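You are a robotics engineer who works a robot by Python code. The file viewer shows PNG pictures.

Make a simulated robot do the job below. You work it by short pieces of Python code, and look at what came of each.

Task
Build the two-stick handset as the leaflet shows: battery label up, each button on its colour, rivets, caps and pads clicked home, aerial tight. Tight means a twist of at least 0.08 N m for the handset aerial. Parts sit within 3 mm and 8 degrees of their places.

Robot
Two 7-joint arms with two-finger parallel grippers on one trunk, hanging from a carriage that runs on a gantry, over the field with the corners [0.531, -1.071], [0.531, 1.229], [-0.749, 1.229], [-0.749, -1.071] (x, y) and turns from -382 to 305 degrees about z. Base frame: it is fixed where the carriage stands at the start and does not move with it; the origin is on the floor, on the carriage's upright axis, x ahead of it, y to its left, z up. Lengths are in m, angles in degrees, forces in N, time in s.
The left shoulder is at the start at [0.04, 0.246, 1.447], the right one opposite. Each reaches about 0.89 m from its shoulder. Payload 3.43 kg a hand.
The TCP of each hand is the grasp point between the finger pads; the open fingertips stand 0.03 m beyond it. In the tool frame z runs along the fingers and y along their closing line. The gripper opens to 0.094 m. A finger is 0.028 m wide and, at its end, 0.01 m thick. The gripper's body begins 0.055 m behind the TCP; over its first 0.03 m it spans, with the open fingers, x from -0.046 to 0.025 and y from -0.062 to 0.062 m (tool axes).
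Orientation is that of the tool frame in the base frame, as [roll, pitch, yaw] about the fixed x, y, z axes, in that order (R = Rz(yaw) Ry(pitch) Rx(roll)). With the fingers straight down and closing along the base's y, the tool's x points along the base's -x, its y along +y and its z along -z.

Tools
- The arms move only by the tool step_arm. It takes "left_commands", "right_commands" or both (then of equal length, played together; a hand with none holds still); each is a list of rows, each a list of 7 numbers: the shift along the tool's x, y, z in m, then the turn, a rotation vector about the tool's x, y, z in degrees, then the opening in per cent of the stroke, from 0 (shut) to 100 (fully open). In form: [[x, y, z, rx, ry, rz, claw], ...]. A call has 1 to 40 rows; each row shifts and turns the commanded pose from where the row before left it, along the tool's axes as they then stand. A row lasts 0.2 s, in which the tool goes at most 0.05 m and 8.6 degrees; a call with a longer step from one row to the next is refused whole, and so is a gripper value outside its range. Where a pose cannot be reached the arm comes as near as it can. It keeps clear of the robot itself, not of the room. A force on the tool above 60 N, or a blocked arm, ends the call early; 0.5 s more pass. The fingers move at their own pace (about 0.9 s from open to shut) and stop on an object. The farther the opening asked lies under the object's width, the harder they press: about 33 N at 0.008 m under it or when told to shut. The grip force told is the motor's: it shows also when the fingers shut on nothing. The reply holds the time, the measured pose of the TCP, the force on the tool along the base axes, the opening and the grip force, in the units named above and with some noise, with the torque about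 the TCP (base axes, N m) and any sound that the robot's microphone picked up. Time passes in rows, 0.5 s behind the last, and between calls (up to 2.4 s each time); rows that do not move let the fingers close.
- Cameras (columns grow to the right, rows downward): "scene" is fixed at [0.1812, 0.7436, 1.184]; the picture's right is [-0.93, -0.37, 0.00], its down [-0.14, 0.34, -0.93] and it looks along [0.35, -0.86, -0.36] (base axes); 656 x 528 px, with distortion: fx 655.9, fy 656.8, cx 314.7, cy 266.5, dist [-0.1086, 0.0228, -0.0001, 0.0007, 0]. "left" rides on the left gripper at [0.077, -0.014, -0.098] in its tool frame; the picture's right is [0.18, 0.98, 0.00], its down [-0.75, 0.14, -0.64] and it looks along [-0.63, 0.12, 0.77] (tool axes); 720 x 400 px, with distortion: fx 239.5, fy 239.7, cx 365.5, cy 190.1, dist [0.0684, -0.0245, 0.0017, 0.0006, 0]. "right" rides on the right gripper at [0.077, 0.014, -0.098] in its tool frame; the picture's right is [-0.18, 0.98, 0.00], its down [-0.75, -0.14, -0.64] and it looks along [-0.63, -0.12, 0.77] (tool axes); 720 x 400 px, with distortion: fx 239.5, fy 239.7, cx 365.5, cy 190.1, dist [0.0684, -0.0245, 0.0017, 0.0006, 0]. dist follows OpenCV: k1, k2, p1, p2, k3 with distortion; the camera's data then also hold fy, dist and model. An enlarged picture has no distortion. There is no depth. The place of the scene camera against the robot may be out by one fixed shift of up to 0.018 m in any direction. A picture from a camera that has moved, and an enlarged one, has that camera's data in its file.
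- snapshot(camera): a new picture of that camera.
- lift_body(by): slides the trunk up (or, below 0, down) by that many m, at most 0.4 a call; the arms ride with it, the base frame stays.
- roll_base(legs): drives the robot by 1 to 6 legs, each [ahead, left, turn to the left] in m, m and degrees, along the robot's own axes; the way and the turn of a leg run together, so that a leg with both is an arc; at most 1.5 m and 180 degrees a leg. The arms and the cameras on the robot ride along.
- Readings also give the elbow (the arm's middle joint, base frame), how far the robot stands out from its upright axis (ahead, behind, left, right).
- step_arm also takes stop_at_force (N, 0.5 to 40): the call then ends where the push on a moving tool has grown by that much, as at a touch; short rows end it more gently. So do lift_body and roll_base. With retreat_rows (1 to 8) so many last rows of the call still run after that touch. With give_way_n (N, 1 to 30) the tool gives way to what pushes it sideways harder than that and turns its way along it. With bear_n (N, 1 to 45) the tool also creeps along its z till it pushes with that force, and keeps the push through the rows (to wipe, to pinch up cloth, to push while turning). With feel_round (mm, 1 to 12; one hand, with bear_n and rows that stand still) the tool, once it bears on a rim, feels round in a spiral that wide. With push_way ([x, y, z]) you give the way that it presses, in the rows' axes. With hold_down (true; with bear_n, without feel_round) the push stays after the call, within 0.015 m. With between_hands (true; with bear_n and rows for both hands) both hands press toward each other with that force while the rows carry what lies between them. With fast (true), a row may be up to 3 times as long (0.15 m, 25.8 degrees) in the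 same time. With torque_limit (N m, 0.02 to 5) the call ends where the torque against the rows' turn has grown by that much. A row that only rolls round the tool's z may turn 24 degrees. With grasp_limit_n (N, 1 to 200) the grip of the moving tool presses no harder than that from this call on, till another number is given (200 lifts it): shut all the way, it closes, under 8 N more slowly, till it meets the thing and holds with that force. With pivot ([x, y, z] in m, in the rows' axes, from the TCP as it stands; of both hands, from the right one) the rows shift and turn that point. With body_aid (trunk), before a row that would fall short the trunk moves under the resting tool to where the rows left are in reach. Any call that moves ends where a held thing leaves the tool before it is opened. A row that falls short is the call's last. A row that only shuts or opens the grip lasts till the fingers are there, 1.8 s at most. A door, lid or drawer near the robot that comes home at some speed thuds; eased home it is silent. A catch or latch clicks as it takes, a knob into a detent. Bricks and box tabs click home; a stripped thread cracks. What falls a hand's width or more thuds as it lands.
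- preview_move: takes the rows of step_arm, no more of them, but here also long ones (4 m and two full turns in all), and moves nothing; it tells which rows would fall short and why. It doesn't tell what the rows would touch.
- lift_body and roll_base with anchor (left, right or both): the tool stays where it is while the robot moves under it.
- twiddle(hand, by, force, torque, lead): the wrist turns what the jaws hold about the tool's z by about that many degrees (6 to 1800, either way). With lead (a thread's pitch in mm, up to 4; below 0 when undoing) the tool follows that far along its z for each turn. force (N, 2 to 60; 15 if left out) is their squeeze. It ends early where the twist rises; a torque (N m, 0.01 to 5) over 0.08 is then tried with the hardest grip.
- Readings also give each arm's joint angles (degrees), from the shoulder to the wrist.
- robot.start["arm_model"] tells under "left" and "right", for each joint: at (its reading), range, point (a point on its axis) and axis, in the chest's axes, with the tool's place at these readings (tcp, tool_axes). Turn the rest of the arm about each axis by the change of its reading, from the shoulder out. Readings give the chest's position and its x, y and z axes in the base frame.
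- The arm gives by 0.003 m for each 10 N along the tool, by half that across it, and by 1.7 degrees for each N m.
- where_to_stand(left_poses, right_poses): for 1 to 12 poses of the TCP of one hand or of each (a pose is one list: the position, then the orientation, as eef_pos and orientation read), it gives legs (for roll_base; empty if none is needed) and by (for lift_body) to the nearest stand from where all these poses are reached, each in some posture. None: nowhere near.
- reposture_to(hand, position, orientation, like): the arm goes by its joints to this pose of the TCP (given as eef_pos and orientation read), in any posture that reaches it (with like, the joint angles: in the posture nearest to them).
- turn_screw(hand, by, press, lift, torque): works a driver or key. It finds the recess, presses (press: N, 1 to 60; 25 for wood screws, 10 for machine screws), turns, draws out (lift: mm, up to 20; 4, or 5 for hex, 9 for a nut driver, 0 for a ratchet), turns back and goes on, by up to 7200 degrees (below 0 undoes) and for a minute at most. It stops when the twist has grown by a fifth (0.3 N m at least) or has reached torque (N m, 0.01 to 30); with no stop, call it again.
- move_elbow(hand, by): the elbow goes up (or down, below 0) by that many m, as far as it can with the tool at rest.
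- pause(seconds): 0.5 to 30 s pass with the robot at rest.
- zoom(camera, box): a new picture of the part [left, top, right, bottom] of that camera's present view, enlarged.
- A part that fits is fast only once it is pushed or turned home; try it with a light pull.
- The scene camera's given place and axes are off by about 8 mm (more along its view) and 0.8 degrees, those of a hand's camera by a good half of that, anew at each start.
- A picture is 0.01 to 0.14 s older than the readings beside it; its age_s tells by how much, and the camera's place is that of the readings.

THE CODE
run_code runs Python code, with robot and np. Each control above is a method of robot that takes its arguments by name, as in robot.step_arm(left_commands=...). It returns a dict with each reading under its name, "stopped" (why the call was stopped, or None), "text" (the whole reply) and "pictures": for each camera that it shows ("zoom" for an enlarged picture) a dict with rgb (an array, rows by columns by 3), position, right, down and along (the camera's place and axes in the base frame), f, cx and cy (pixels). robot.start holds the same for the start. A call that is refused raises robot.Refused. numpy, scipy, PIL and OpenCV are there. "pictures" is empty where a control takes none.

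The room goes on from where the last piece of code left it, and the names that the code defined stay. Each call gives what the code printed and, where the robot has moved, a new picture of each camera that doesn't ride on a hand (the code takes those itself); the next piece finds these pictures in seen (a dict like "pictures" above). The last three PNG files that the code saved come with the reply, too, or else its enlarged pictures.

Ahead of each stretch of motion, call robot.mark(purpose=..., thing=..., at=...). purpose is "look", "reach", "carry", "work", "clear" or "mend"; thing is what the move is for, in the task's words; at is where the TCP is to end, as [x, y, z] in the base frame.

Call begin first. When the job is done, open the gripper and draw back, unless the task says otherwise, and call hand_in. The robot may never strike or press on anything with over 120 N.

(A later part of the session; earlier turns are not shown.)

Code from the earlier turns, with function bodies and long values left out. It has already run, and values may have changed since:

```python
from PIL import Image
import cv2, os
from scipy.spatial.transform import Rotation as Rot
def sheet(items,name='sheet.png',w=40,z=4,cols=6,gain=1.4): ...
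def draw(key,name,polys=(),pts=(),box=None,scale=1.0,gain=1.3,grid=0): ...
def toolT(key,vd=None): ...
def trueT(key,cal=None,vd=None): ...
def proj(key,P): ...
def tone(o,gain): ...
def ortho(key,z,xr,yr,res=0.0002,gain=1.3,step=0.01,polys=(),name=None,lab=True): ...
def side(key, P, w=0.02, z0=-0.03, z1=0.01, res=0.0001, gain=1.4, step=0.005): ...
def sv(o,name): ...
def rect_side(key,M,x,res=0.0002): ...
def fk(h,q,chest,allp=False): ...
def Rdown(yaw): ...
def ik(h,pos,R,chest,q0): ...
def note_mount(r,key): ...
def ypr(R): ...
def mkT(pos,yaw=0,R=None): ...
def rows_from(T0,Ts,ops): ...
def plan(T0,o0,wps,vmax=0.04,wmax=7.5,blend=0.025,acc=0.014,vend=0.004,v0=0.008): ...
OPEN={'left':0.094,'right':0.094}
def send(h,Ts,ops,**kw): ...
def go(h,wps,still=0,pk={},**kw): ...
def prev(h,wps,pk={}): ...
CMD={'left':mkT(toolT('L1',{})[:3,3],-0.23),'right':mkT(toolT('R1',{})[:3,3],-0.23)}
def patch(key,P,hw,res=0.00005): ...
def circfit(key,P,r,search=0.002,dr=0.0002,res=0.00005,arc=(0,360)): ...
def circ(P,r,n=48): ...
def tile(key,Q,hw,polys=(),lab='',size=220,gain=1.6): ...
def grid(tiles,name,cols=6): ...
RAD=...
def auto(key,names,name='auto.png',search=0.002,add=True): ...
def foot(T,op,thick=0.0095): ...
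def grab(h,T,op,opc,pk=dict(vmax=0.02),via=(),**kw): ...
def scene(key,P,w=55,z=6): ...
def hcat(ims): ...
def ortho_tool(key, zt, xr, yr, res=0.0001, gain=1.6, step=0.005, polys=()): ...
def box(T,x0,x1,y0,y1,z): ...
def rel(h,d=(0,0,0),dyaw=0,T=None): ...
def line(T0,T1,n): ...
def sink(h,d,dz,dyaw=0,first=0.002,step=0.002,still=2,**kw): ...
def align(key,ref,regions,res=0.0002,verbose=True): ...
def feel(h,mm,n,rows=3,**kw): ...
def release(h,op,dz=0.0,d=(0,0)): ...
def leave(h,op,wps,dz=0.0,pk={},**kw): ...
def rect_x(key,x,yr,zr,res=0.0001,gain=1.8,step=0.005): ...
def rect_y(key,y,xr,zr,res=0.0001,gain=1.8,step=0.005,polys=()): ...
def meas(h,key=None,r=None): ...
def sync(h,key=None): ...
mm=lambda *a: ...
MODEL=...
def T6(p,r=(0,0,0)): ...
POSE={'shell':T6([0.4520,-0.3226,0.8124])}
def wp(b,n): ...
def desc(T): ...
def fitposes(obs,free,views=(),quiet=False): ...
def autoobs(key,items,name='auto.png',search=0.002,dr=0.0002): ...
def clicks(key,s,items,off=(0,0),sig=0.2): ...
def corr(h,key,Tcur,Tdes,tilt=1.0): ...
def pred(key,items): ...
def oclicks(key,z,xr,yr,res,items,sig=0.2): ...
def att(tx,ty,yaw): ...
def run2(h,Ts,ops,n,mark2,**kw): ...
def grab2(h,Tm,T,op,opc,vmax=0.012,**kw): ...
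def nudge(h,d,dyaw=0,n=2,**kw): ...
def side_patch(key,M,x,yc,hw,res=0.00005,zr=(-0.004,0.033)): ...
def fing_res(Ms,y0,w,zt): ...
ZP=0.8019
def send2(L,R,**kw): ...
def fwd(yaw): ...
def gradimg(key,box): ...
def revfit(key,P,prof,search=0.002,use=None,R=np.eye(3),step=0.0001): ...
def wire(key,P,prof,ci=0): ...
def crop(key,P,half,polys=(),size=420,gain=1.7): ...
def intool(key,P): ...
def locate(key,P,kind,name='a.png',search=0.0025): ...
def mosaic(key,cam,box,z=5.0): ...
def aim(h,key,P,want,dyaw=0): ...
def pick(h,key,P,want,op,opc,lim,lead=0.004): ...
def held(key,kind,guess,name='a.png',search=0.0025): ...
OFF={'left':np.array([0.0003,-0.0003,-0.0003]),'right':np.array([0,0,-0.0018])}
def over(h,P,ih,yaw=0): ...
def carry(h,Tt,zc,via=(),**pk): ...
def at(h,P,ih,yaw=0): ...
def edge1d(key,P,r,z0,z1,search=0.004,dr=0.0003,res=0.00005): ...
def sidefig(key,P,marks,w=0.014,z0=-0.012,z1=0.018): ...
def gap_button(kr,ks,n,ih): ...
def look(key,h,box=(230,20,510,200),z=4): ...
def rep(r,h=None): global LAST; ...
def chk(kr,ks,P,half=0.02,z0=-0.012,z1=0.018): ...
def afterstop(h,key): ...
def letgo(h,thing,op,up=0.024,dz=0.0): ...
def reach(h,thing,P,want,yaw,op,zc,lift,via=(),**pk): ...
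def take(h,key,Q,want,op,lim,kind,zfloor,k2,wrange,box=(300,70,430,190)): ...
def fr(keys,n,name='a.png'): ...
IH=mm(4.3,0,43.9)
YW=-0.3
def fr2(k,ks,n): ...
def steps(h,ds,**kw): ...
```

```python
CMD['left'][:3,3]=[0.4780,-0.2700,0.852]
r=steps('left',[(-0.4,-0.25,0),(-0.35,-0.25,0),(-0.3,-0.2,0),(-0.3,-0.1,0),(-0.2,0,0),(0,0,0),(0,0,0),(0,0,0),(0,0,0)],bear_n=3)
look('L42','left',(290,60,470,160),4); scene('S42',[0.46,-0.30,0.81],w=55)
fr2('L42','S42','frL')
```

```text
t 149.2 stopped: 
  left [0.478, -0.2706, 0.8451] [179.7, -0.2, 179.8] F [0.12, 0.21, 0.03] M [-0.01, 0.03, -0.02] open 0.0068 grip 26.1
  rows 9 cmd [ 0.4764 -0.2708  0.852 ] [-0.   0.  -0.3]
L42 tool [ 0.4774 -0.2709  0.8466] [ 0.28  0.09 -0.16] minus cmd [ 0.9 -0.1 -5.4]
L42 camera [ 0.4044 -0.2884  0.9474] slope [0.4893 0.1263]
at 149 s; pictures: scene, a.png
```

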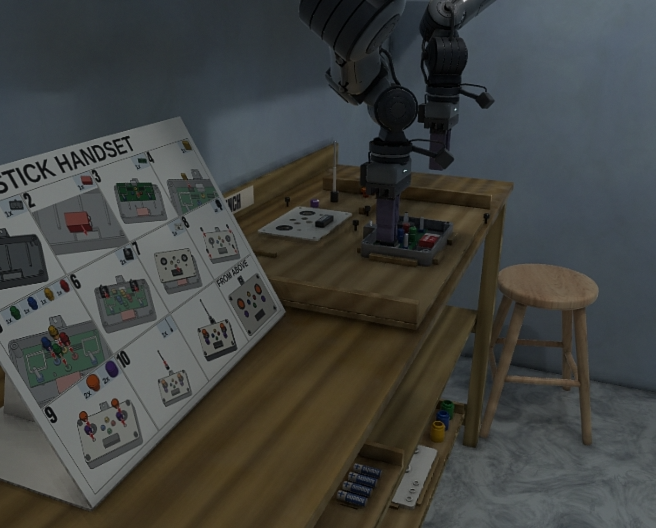

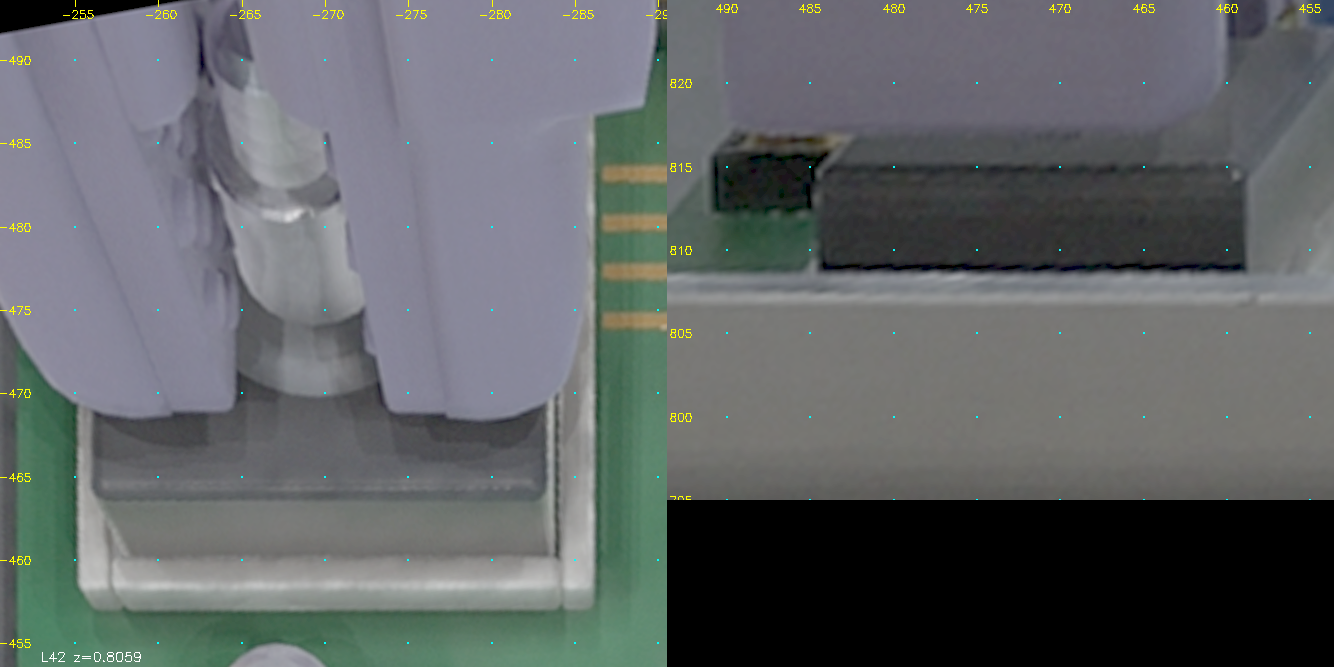

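```python
CMD['left'][:3,3]=[0.4770,-0.2707,0.8468]
letgo('left','stick module',0.016,up=0.028)
look('L43','left',(150,0,600,220),4)
xr,yr=(0.59,0.72),(-0.44,-0.245)
a=ortho('L1',0.8033,xr,yr,0.00022,gain=1.7); b=hcat([ortho(k,0.8123,(0.61,0.645),(-0.375,-0.31),0.00015,gain=2,step=0.005) for k in ['L1','R1']])
sv(np.vstack([a[:,:866],b[:,:866]]),'b.png'); draw('L43','a.png',gain=1.6,scale=0.6); None
```

```text
t 150.7 stopped: 
  left [0.4773, -0.2694, 0.8727] [179.7, -0.2, 179.8] F [-0.2, 0.5, -0.2] M [-0.01, -0.04, -0.01] open 0.0161 grip 0.0
  rows 4 cmd [ 0.477  -0.2707  0.8748] [-0.   0.  -0.3]
L43 tool [ 0.4777 -0.2719  0.8741] [ 0.27 -0.   -0.11] minus cmd [ 0.7 -1.2 -0.7]
at 151 s; pictures: scene, b.png, a.png
```

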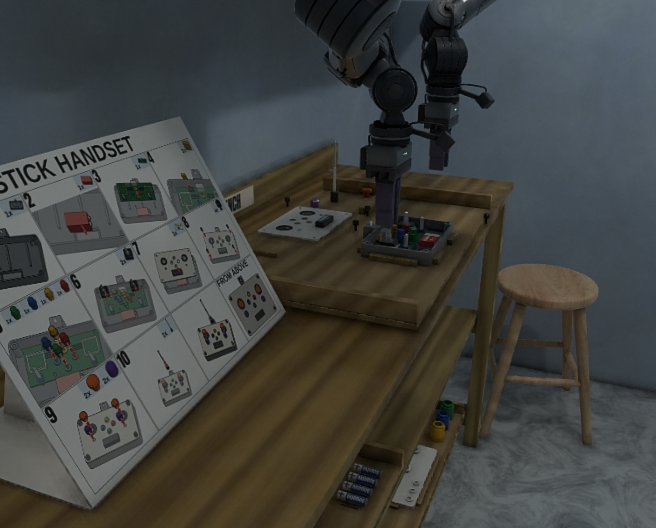

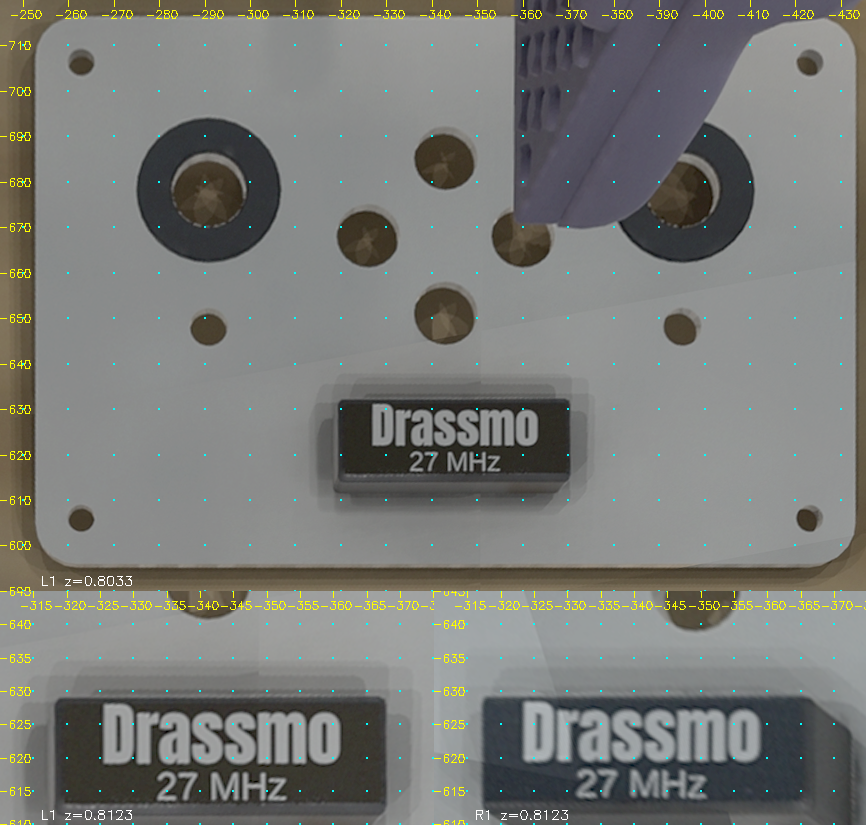

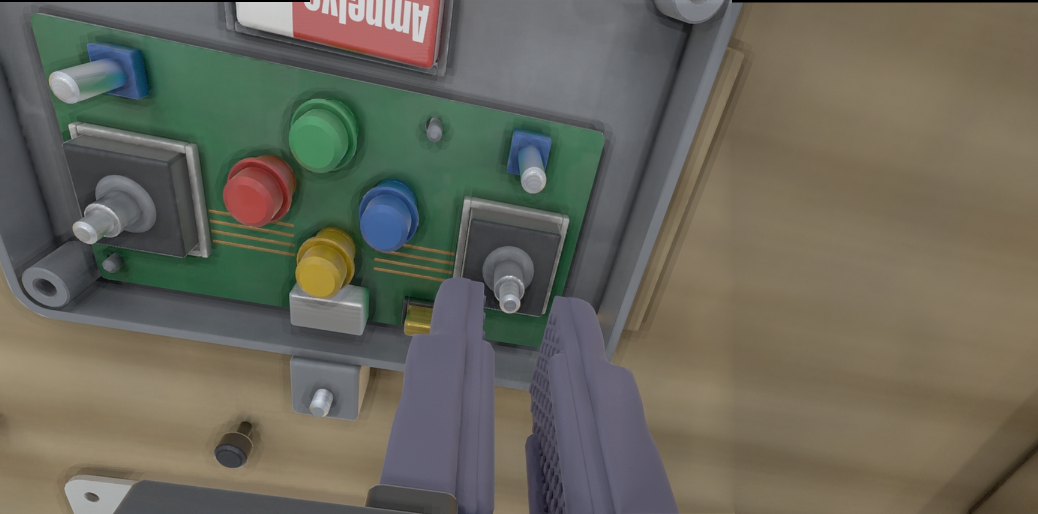

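```python
MODEL['face']={'F1':mm(50,-80,0),'F2':mm(-50,-80,0),'F3':mm(-50,80,0),'F4':mm(50,80,0),'fTL':mm(-8,52,0),'fTR':mm(-8,-52,0),'fG':mm(-5,0,0),'fB':mm(12,17,0),'fR':mm(12,-17,0),'fY':mm(29,0,0),'fSL':mm(22,52,0),'fSR':mm(22,-52,0),'hd':mm(-36,0,0)}
POSE['face']=T6([0.6561,-0.3428,0.8033]); RAD.update(fG=.0066,fB=.0066,fR=.0066,fY=.0066,fTL=.0038,fTR=.0038)
P=wp('face','hd'); W=mm(0,0,32.5)
robot.mark(purpose='reach',thing='face plate',at=at('right',P,W))
c=CMD['left'][:3,3]
L=plan(CMD['left'],0.016,[(mkT([c[0],c[1],0.90]),0.016),(mkT([0.40,-0.04,0.965]),0.016)],v0=0.012)
Tt=over('right',P+[0,0,0.02],W); b=Tt.copy(); b[2,3]=0.895
R=plan(CMD['right'],0.03,[(b,0.060),(Tt,0.060)],v0=0.004,acc=0.01)
r=send2(L,R)
if r:
    look('R25','right',(130,0,620,220),4)
    draw('R25','a.png',gain=1.5,scale=0.6)
    o=autoobs('R25',[('face',n) for n in ['F2','F3','fG','fB','fR','fY']])
```

```text
left hand would fall short: row 6 (row 6: joint 5, 7 at its end (1 is at the shoulder); short by 0.036 m and 1.0 degrees; another posture of the arm reaches the last pose; with body_aid the robot looks for a place from which the rows are in reach)
at 151 s; pictures: scene
```

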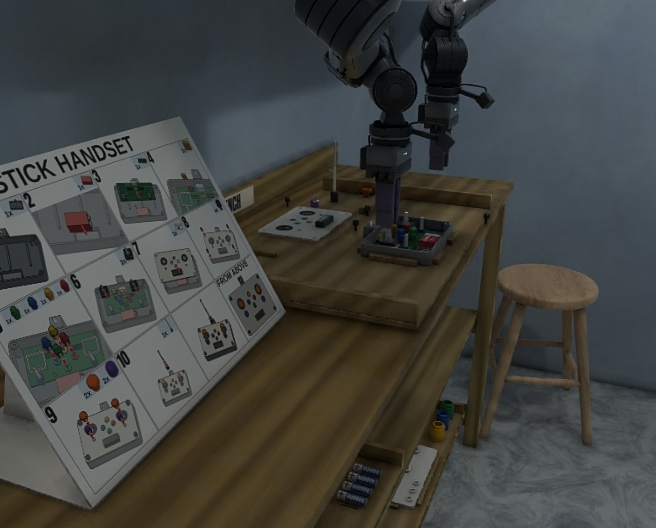

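```python
print(LAST['left_joint angles'],LAST['right_joint angles'])
for p,yw in [([0.40,-0.04,0.965],-30),([0.40,-0.04,0.965],-60),([0.43,-0.04,0.95],-30),([0.45,-0.05,0.96],-45),([0.45,-0.05,0.96],0)]:
    print(p,yw,end=' '); prev('left',[(mkT([c[0],c[1],0.90]),0.016),(mkT(p,yw),0.016)],pk=dict(v0=0.012))
```

```text
[38.8, 3.8, -85.4, 77.5, -75.5, -49.4, 155.0] [29.0, 67.8, -74.3, 112.3, -55.3, -33.7, 120.2]
[0.4, -0.04, 0.965] -30 11 every row is in reach
[0.4, -0.04, 0.965] -60 12 every row is in reach
[0.43, -0.04, 0.95] -30 10 every row is in reach
[0.45, -0.05, 0.96] -45 10 every row is in reach
[0.45, -0.05, 0.96] 0 10 every row is in reach
at 151 s; pictures: scene
```

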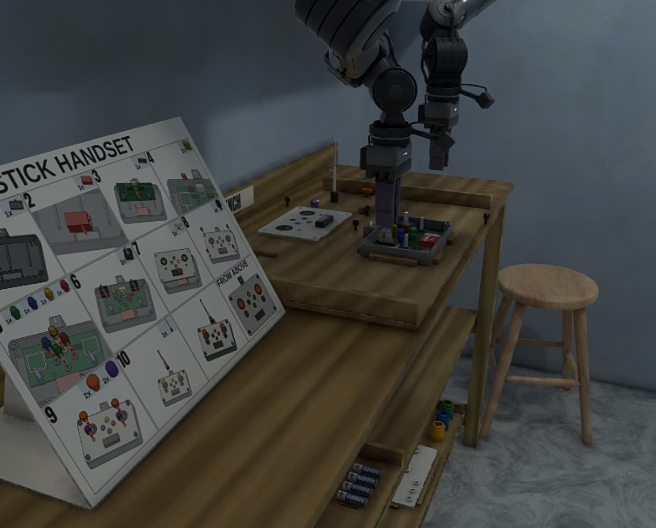

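```python
robot.mark(purpose='reach',thing='face plate',at=at('right',P,W))
L=plan(CMD['left'],0.016,[(mkT([c[0],c[1],0.90]),0.016),(mkT([0.43,-0.05,0.965],-15),0.016)],v0=0.012)
r=send2(L,R)
if r:
    look('R25','right',(130,0,620,220),4)
    draw('R25','a.png',gain=1.5,scale=0.6)
    o=autoobs('R25',[('face',n) for n in ['F2','F3','fG','fB','fR','fY']])
```

```text
every row is in reach
t 153.8 stopped: 
  left [0.4287, -0.0497, 0.9652] [179.6, 0.0, 165.5] F [-0.3, -0.6, 0.5] M [0.0, 0.0, -0.01] open 0.0161 grip 0.0
  right [0.6205, -0.3405, 0.8579] [-179.9, 0.3, -179.9] F [0.0, 0.9, 0.8] M [0.03, -0.01, 0.01] open 0.0603 grip 0.0
R25 tool [ 0.6202 -0.3415  0.8588] [-0.17 -0.39  0.07] minus cmd [ 0.1 -1.1  1.2]
at 154 s; pictures: scene, a.png, auto.png
```

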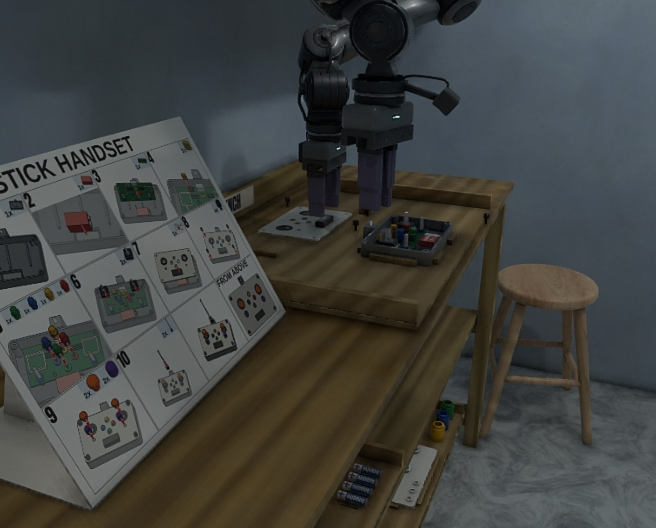

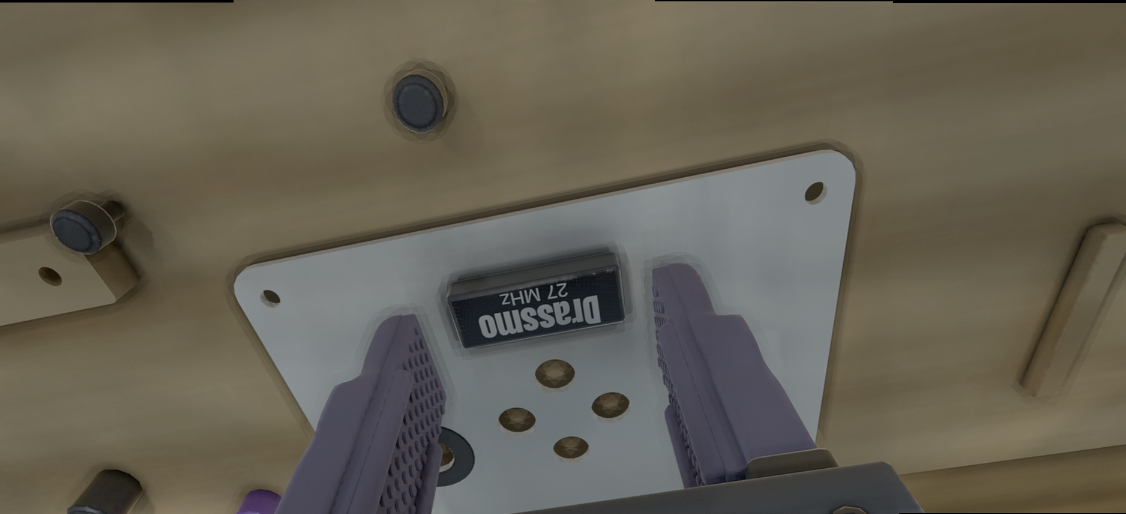

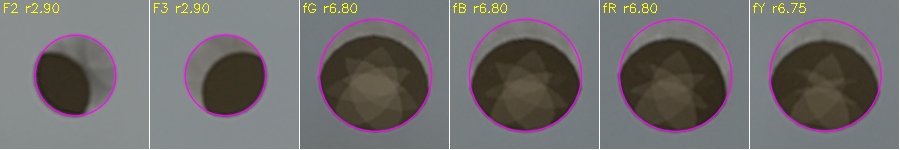

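```python
RAD.update(fG=.0068,fB=.0068,fR=.0068,fY=.0068)
fitposes(o,{'face':[3,3,3,.05,.05,.3]},[])
P=wp('face','hd'); print(intool('R25',P)*1e3)
T=aim('right','R25',P,mm(0,0,33)); T[:3,:3]=Rot.from_euler('xy',[0.1,0.25],degrees=True).as_matrix()@T[:3,:3]
Tm=T.copy(); Tm[2,3]=CMD['right'][2,3]-0.004
r=grab2('right',Tm,T,0.060,0.040,grasp_limit_n=200)
look('R26','right',(130,0,620,220),4)
POSE['face0']=POSE['face'].copy()
o=autoobs('R26',[('face',n) for n in ['F2','F3','fG','fB','fR','fY']],search=0.003)
fitposes(o,{'face':[3,3,3,1,1,1]},[])
FH=np.linalg.inv(toolT('R26'))@POSE['face']; print('face in tool',FH[:3,3]*1e3)
```

```text
res(mm): F2/R25:0.10 F3/R25:0.10 fG/R25:0.05 fB/R25:0.03 fR/R25:0.01 fY/R25:0.08
face [ 655.89 -342.69  803.54] rpy [-0.    0.01 -0.04] sd [0.12 0.06 0.17] [0.05 0.05 0.07]
[ 0.6561 -1.0057 55.2202]
move [ -0.5   -1.07 -22.22]
t 155.5 stopped: 
  right [0.621, -0.3414, 0.8359] [179.8, -0.3, -179.8] F [-0.28, 0.32, 0.03] M [-0.02, 0.03, 0.01] open 0.0492 grip 29.2
  rows 6 cmd [ 0.6196 -0.3415  0.8354] [ 0.1   0.25 -0.  ]
R26 tool [ 0.6201 -0.3436  0.8371] [0.12 0.34 0.1 ] minus cmd [ 0.5 -2.1  1.7]
res(mm): F2/R26:0.01 F3/R26:0.02 fG/R26:0.00 fB/R26:0.06 fR/R26:0.06 fY/R26:0.10
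face [ 655.82 -343.5   804.39] rpy [0.01 0.21 0.05] sd [0.12 0.09 0.16] [0.35 0.19 0.19]
face in tool [-35.8789  -0.0723  32.5141]
at 156 s; pictures: scene, auto.png
```

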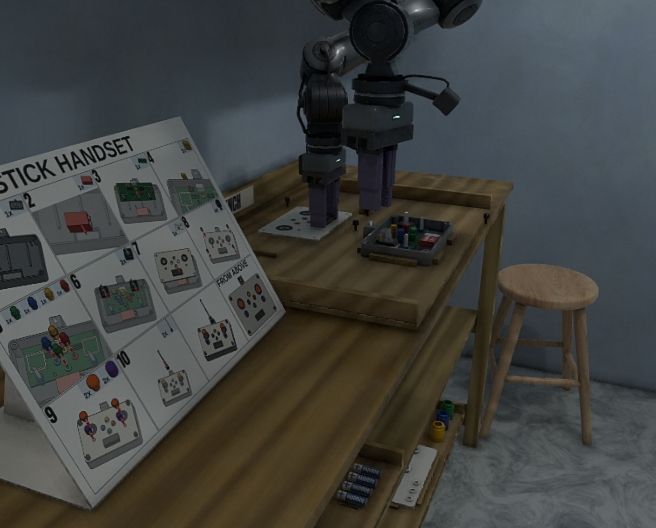

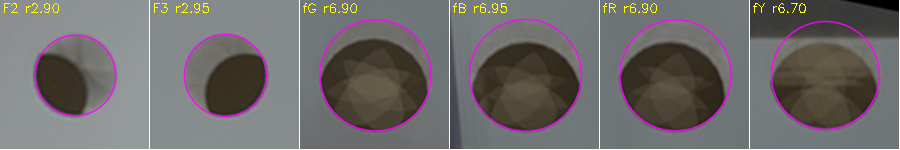

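```python
C=POSE['pcb'][:3,3].copy(); C[0]-=0.0005
IH=FH[:3,3]
robot.mark(purpose='carry',thing='face plate',at=at('right',[C[0],C[1],0.819],IH))
OFF['right']=np.array([0.0003,-0.002,0.0])
r=carry('right',over('right',[C[0],C[1],0.8435],IH),0.892,vmax=0.03,blend=0.014)
look('R27','right',(130,0,620,220),4); scene('S27r',[0.45,-0.322,0.82],w=55); look('L44','left',(0,0,240,134),6)
POSE['face']=toolT('R27')@FH
o=autoobs('R27',[('face',n) for n in ['F2','F3','fG','fB','fR','fY']],search=0.003)
fitposes(o,{'face':[3,3,3,2,2,1]},[])
sv(hcat([draw('R27',None,gain=1.5,scale=0.48),draw('S27r',None,gain=1.7)]),'a.png'); draw('L44','b.png',gain=1.6,scale=0.7); None
```

```text
t 158.3 stopped: 
  right [0.4144, -0.3214, 0.8753] [179.8, -0.2, -179.9] F [0.1, -0.4, -0.7] M [-0.01, 0.0, -0.01] open 0.0492 grip 29.9
  rows 12 cmd [ 0.4146 -0.3203  0.876 ] [-0.  0.  0.]
R27 tool [ 0.414  -0.3227  0.8767] [0.04 0.14 0.07] minus cmd [-0.7 -2.4  0.7]
L44 tool [ 0.4282 -0.0524  0.9661] [  0.14  -0.   -14.48] minus cmd [-1.8 -2.4  1.1]
res(mm): F2/R27:0.01 F3/R27:0.02 fG/R27:0.03 fB/R27:0.03 fR/R27:0.05 fY/R27:0.06
face [ 449.8  -322.77  844.13] rpy [-0.04 -0.09  0.04] sd [0.12 0.09 0.16] [0.37 0.19 0.2 ]
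at 158 s; pictures: scene, auto.png, a.png, b.png
```

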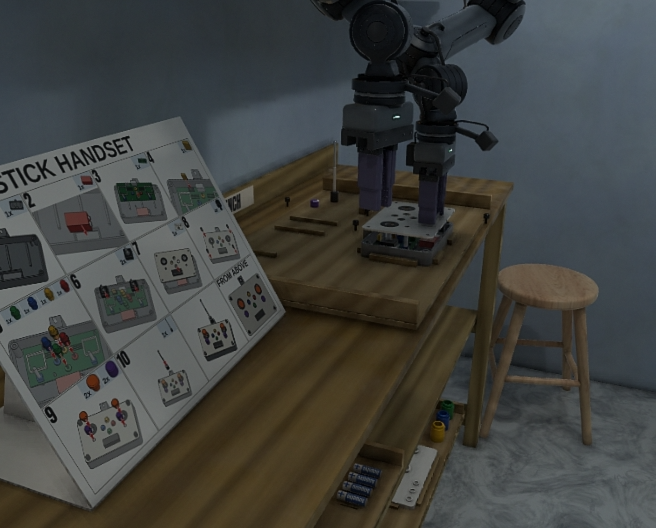

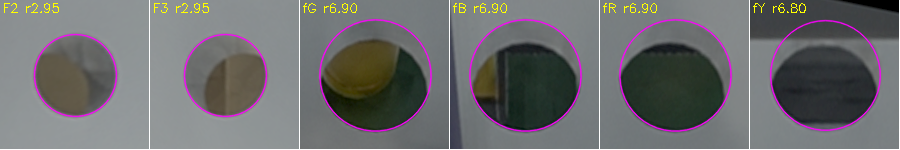

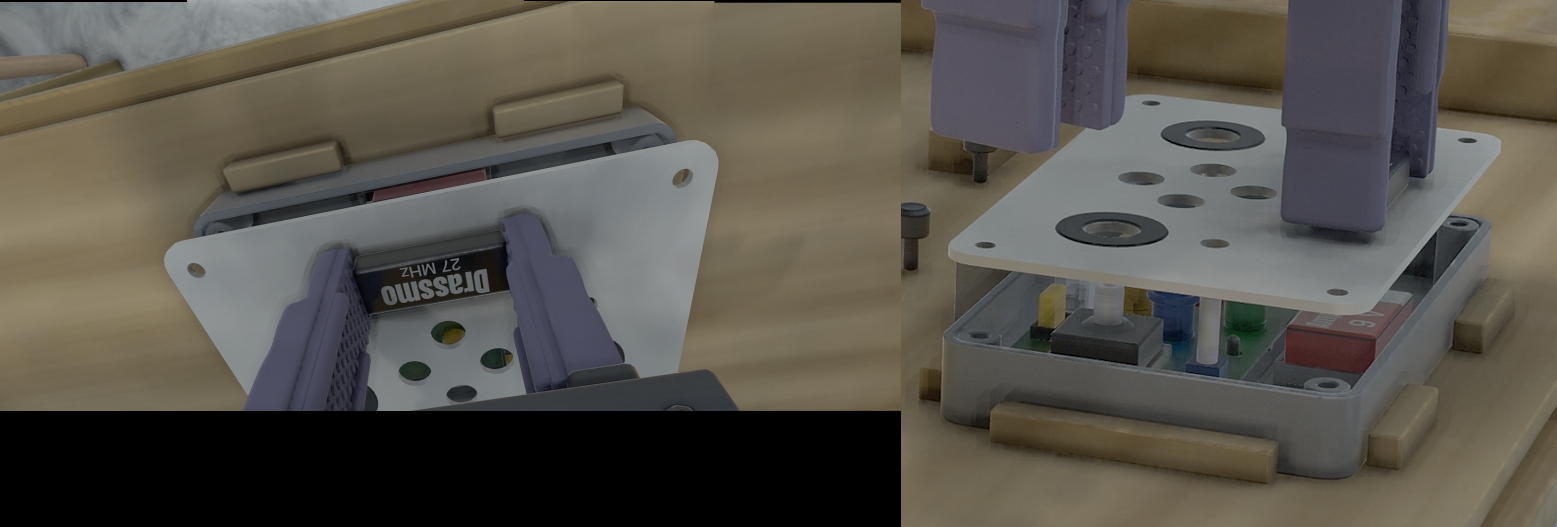

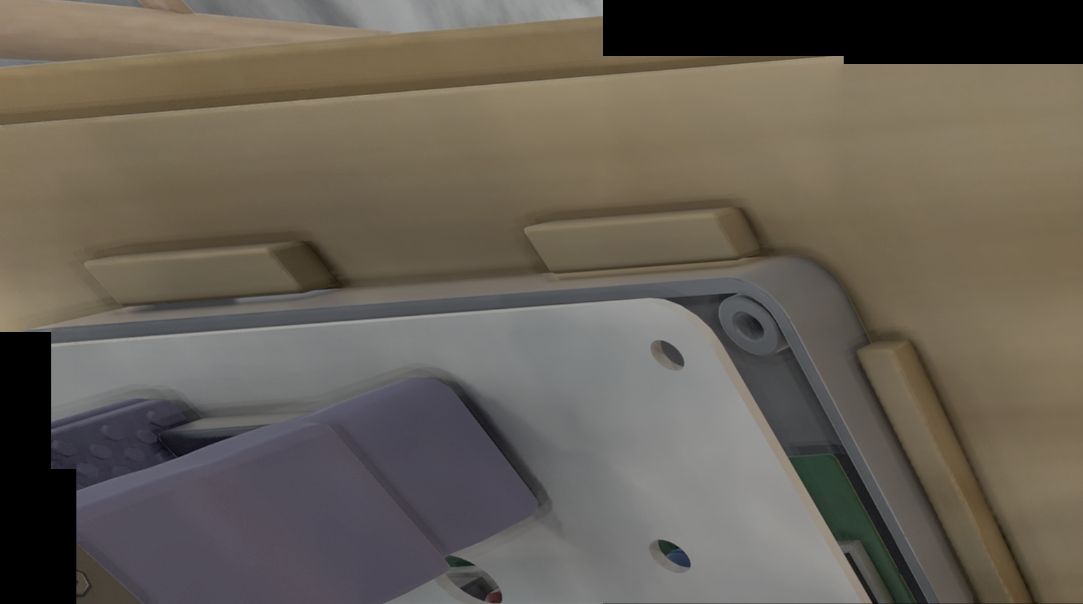

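```python
def rrect(T,hx,hy,r,z=0):
    pts=[]
    for (sx,sy),a0 in zip([(1,1),(-1,1),(-1,-1),(1,-1)],[0,90,180,270]):
        t=np.radians(a0+np.linspace(0,90,10)); pts.append(np.c_[sx*(hx-r)+r*np.cos(t),sy*(hy-r)+r*np.sin(t),np.full(10,z)])
    P=np.vstack(pts+[pts[0][:1]]); return P@T[:3,:3].T+T[:3,3]
so=clicks('S27r',1,[('face','F1',(249.5,103)),('face','F2',(566,140.5)),('face','F3',(436,292)),('face','F4',(84.5,245)),('face','fTL',(313.5,243)),('shell','B2',(559,223.5)),('shell','B3',(426.5,384)),('shell','B4',(78.5,335))],sig=0.2)
lo=autoobs('L44',[('face','F3'),('face','fTL'),('shell','B3',0.0033)],name=None,search=0.004)
lo=[(b,n,k,uv) for b,n,k,uv in lo[:2]]+clicks('L44',0.7,[('shell','B3',(749,325))])
sheet([(n,k,uv) for b,n,k,uv,*_ in so],'sh2.png',w=24,z=3,cols=11); sheet([(n,k,uv) for b,n,k,uv,*_ in lo],'sh1.png',w=36,z=2,cols=3)
sv(hcat([np.array(Image.open('sh2.png'))[:,:8*144],np.array(Image.open('sh1.png'))]),'sh.png'); os.remove('sh1.png'); os.remove('sh2.png')
fitposes(o+so+lo,{'face':[3,3,3,2,2,1],'shell':[.7,.5,.1,.05,.05,.3]},['R27','L44'])
ortho('R27',0.816,(0.383,0.415),(-0.425,-0.22),0.00013,gain=2,step=0.005,polys=[rrect(POSE['shell'],0.06,0.09,0.010)],name='a.png'); None
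```

```text
res(mm): F2/R27:0.03 F3/R27:0.06 fG/R27:0.04 fB/R27:0.06 fR/R27:0.07 fY/R27:0.03 F1/S27r:0.02 F2/S27r:0.13 F3/S27r:0.12 F4/S27r:0.16 fTL/S27r:0.03 B2/S27r:0.23 B3/S27r:0.20 B4/S27r:0.16 F3/L44:0.07 fTL/L44:0.10 B3/L44:0.16
face [ 450.16 -321.57  843.24] rpy [-0.01 -0.07  0.04] sd [0.14 0.43 0.17] [0.07 0.1  0.05]
shell [ 450.77 -322.83  816.01] rpy [-0.02  0.04 -0.25] sd [0.14 0.31 0.1 ] [0.05 0.05 0.08]
view R27 [-0.17 -0.78 -1.61] [-0.  0. -0.]
view L44 [-0.09  0.93 -1.4 ] [ 0.02 -0.   -0.  ]
at 158 s; pictures: sh.png, a.png
```

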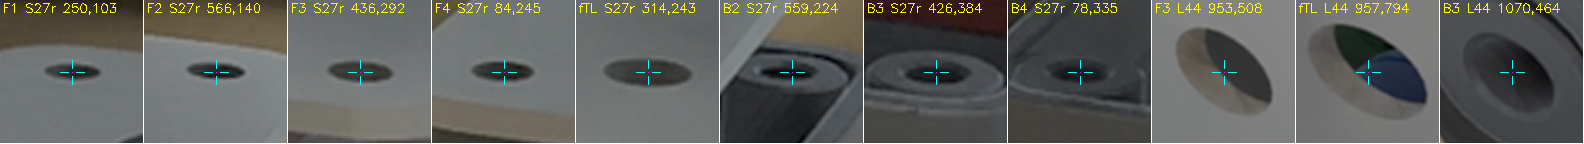

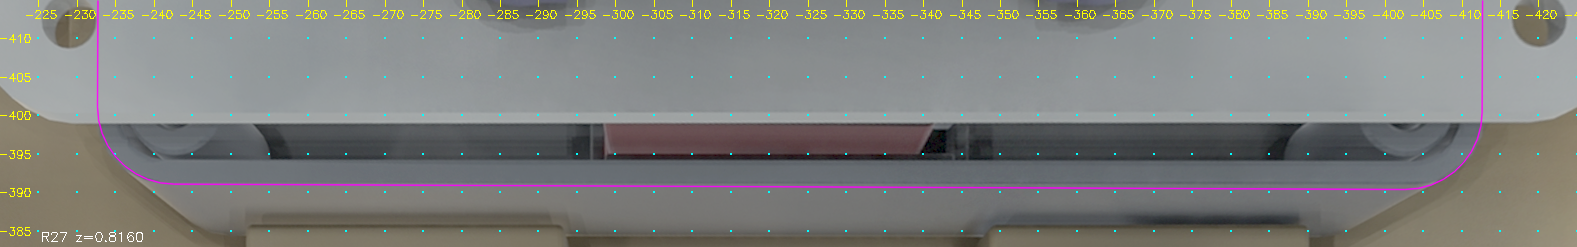

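```python
POSE['shell']=T6([0.4510,-0.3228,0.8160],(0,0,-0.08))
r=nudge('right',[0.0009,-0.0012,-0.0088],-0.1,n=3)
def facefit(kr,ks,kl=None,first=None):
    look(kr,'right',(130,0,620,220),4); scene(ks,[0.45,-0.322,0.82],w=55)
    POSE['face']=toolT(kr)@FH
    o=autoobs(kr,[('face',n) for n in ['F2','F3','fG','fB','fR']],search=0.003,name=None)
    fitposes(o,{'face':[3,3,3,.3,.3,.3]},[])
    a=ortho(kr,0.816,(0.383,0.415),(-0.425,-0.22),0.00013,gain=2,step=0.005,polys=[rrect(POSE['shell'],0.06,0.09,0.010)])
    return o,a
o,a=facefit('R28','S28r'); sv(a,'a.png')
sv(hcat([draw('R28',None,gain=1.5,scale=0.48),draw('S28r',None,gain=1.7)]),'b.png')
```

```text
t 159.1 stopped: 
  right [0.4153, -0.3215, 0.8671] [179.8, -0.2, -179.9] F [1.3, -0.1, -1.4] M [-0.01, 0.0, -0.02] open 0.0492 grip 29.7
  rows 4 cmd [ 0.4155 -0.3215  0.8672] [-0.   0.  -0.1]
R28 tool [ 0.4154 -0.3232  0.8672] [0.11 0.18 0.18] minus cmd [-0.1 -1.7  0. ]
res(mm): F2/R28:0.02 F3/R28:0.02 fG/R28:0.02 fB/R28:0.01 fR/R28:0.03
face [ 451.22 -323.06  834.67] rpy [-0.01 -0.04  0.13] sd [0.12 0.08 0.17] [0.22 0.18 0.13]
at 159 s; pictures: scene, a.png, b.png
```

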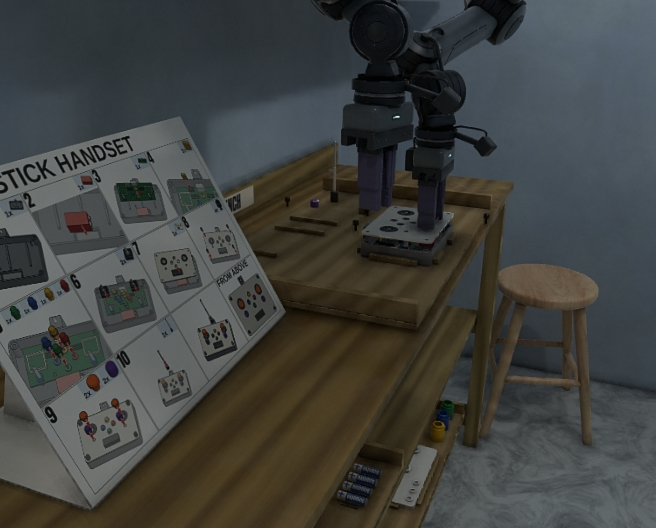

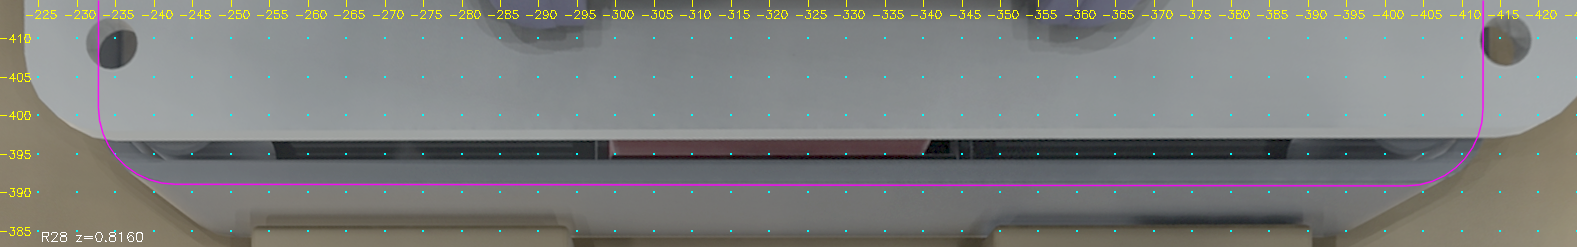

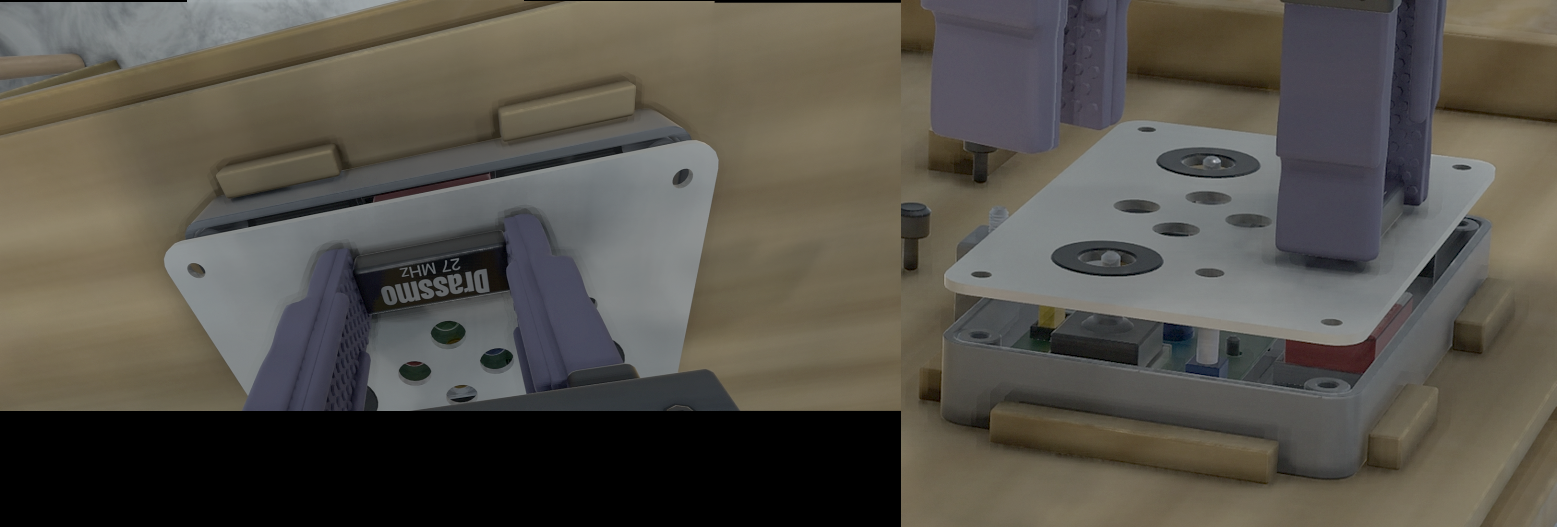

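```python
r=sink('right',(-0.0002,-0.0003),0.0178,-0.15,first=0.0008,step=0.002,stop_at_force=3)
o,a=facefit('R29','S29r')
sv(hcat([draw('R29',None,gain=1.5,scale=0.48),draw('S29r',None,gain=1.7)]),'b.png')
```

```text
t 161.6 stopped: stopped in row 10 (right hand): the force on the tool changed by as much as was asked; the
  right [0.4156, -0.3223, 0.854] [179.9, 0.1, -179.9] F [0.0, -0.2, -1.2] M [-0.01, 0.0, -0.05] open 0.0492 grip 29.4
  rows 12 cmd [ 0.4153 -0.3218  0.8494] [-0.    0.   -0.25]
R29 tool [ 0.4156 -0.3238  0.8544] [ 0.16 -0.11  0.18] minus cmd [ 0.3 -2.   5. ]
res(mm): F2/R29:0.03 F3/R29:0.03 fG/R29:0.03 fB/R29:0.06 fR/R29:0.03
face [ 451.62 -323.65  822.07] rpy [ 0.07 -0.4   0.13] sd [0.12 0.08 0.17] [0.22 0.18 0.13]
at 162 s; pictures: scene, b.png
```

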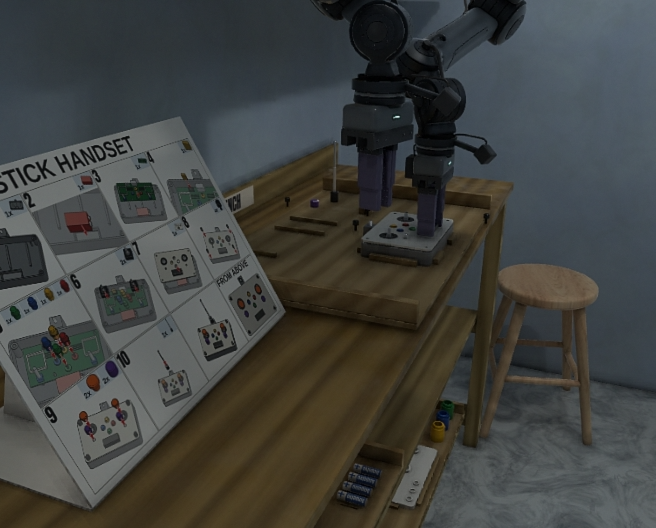

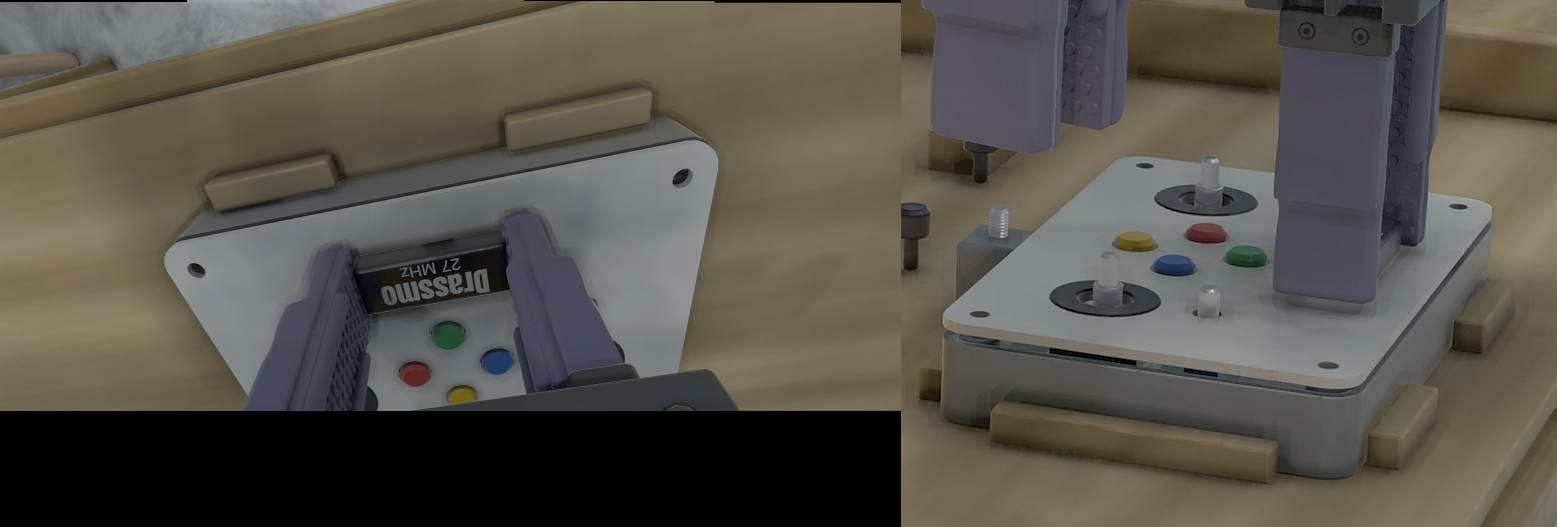

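```python
CMD['right'][2,3]=0.8545
T1=rel('right',[-0.0008,0.0002,0.0002],-0.1); T2=rel('right',[0,0,-0.005],T=T1)
Ts=[T1,T1]+line(T1,T2,3)+[T2,T2]
r=send('right',Ts,[OPEN['right']]*len(Ts),stop_at_force=4)
o,a=facefit('R30','S30r')
sv(hcat([draw('R30',None,gain=1.5,scale=0.48),draw('S30r',None,gain=1.7)]),'b.png')
```

```text
t 163.3 stopped: stopped in row 6 (right hand): the force on the tool changed by as much as was asked; the 
  right [0.4153, -0.3214, 0.853] [180.0, 0.6, 179.5] F [-0.4, 0.2, 0.4] M [0.02, 0.11, 0.01] open 0.0492 grip 29.7
  rows 7 cmd [ 0.4145 -0.3216  0.8497] [-0.    0.   -0.35]
R30 tool [ 0.414  -0.3246  0.8532] [ 0.05 -0.69 -0.56] minus cmd [-0.5 -3.   3.5]
res(mm): F2/R30:0.04 F3/R30:0.01 fG/R30:0.14 fB/R30:0.02 fR/R30:0.19
face [ 450.33 -324.97  821.18] rpy [-0.08 -0.99 -0.63] sd [0.12 0.08 0.18] [0.22 0.19 0.13]
at 163 s; pictures: scene, b.png
```

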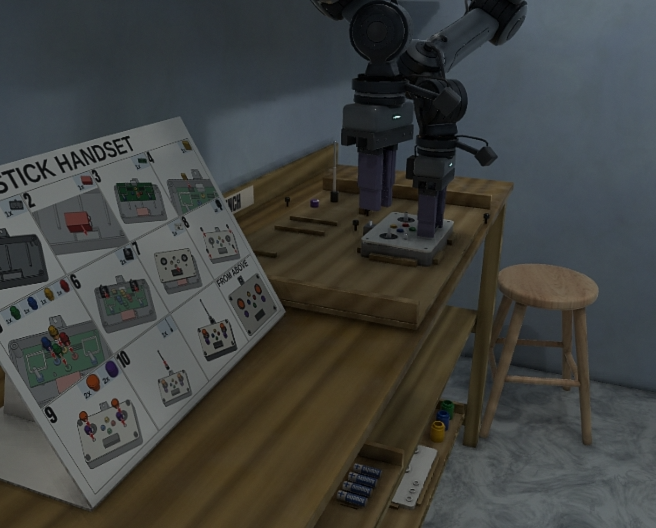

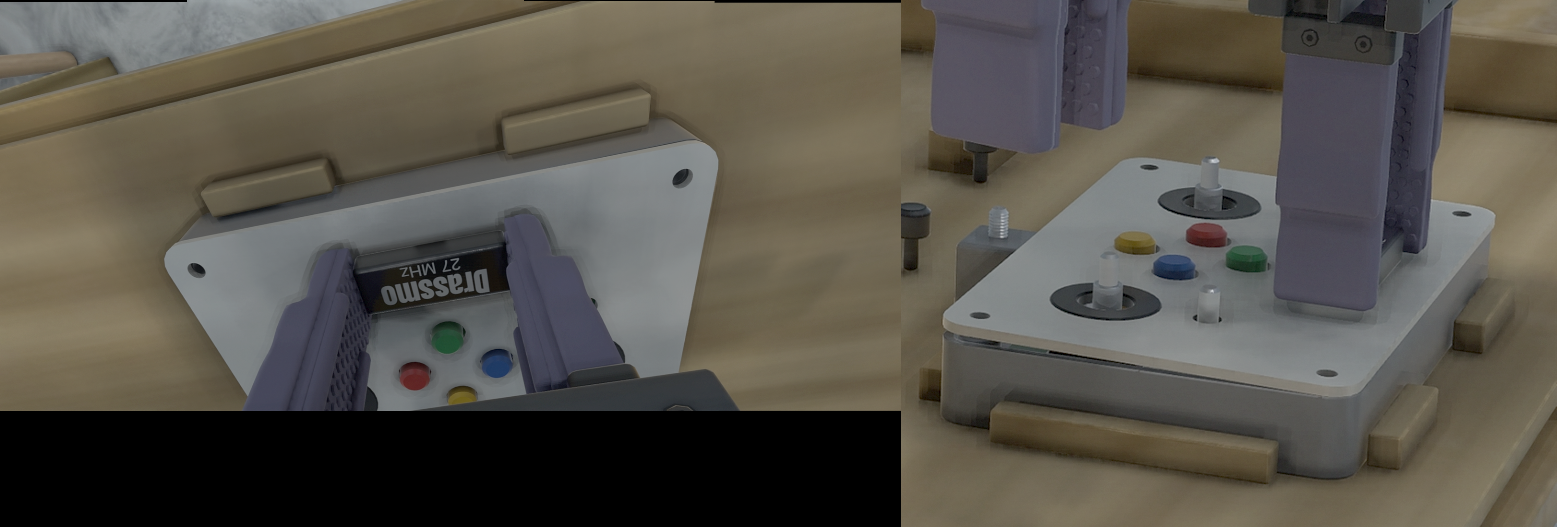

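```python
look('L45','left',(20,80,260,240),6)
draw('L45','a.png',gain=1.7,scale=0.8)
scene('S31r',[0.505,-0.30,0.82],w=55)
c=proj('S31r',[0.508,-0.29,0.818])[0]
draw('S31r','b.png',box=[c[0]-130,c[1]-100,c[0]+130,c[1]+100],scale=4,gain=1.8); None
```

```text
L45 tool [ 0.428  -0.0526  0.9661] [  0.14   0.   -14.48] minus cmd [-2.  -2.6  1.1]
at 163 s; pictures: a.png, b.png
```

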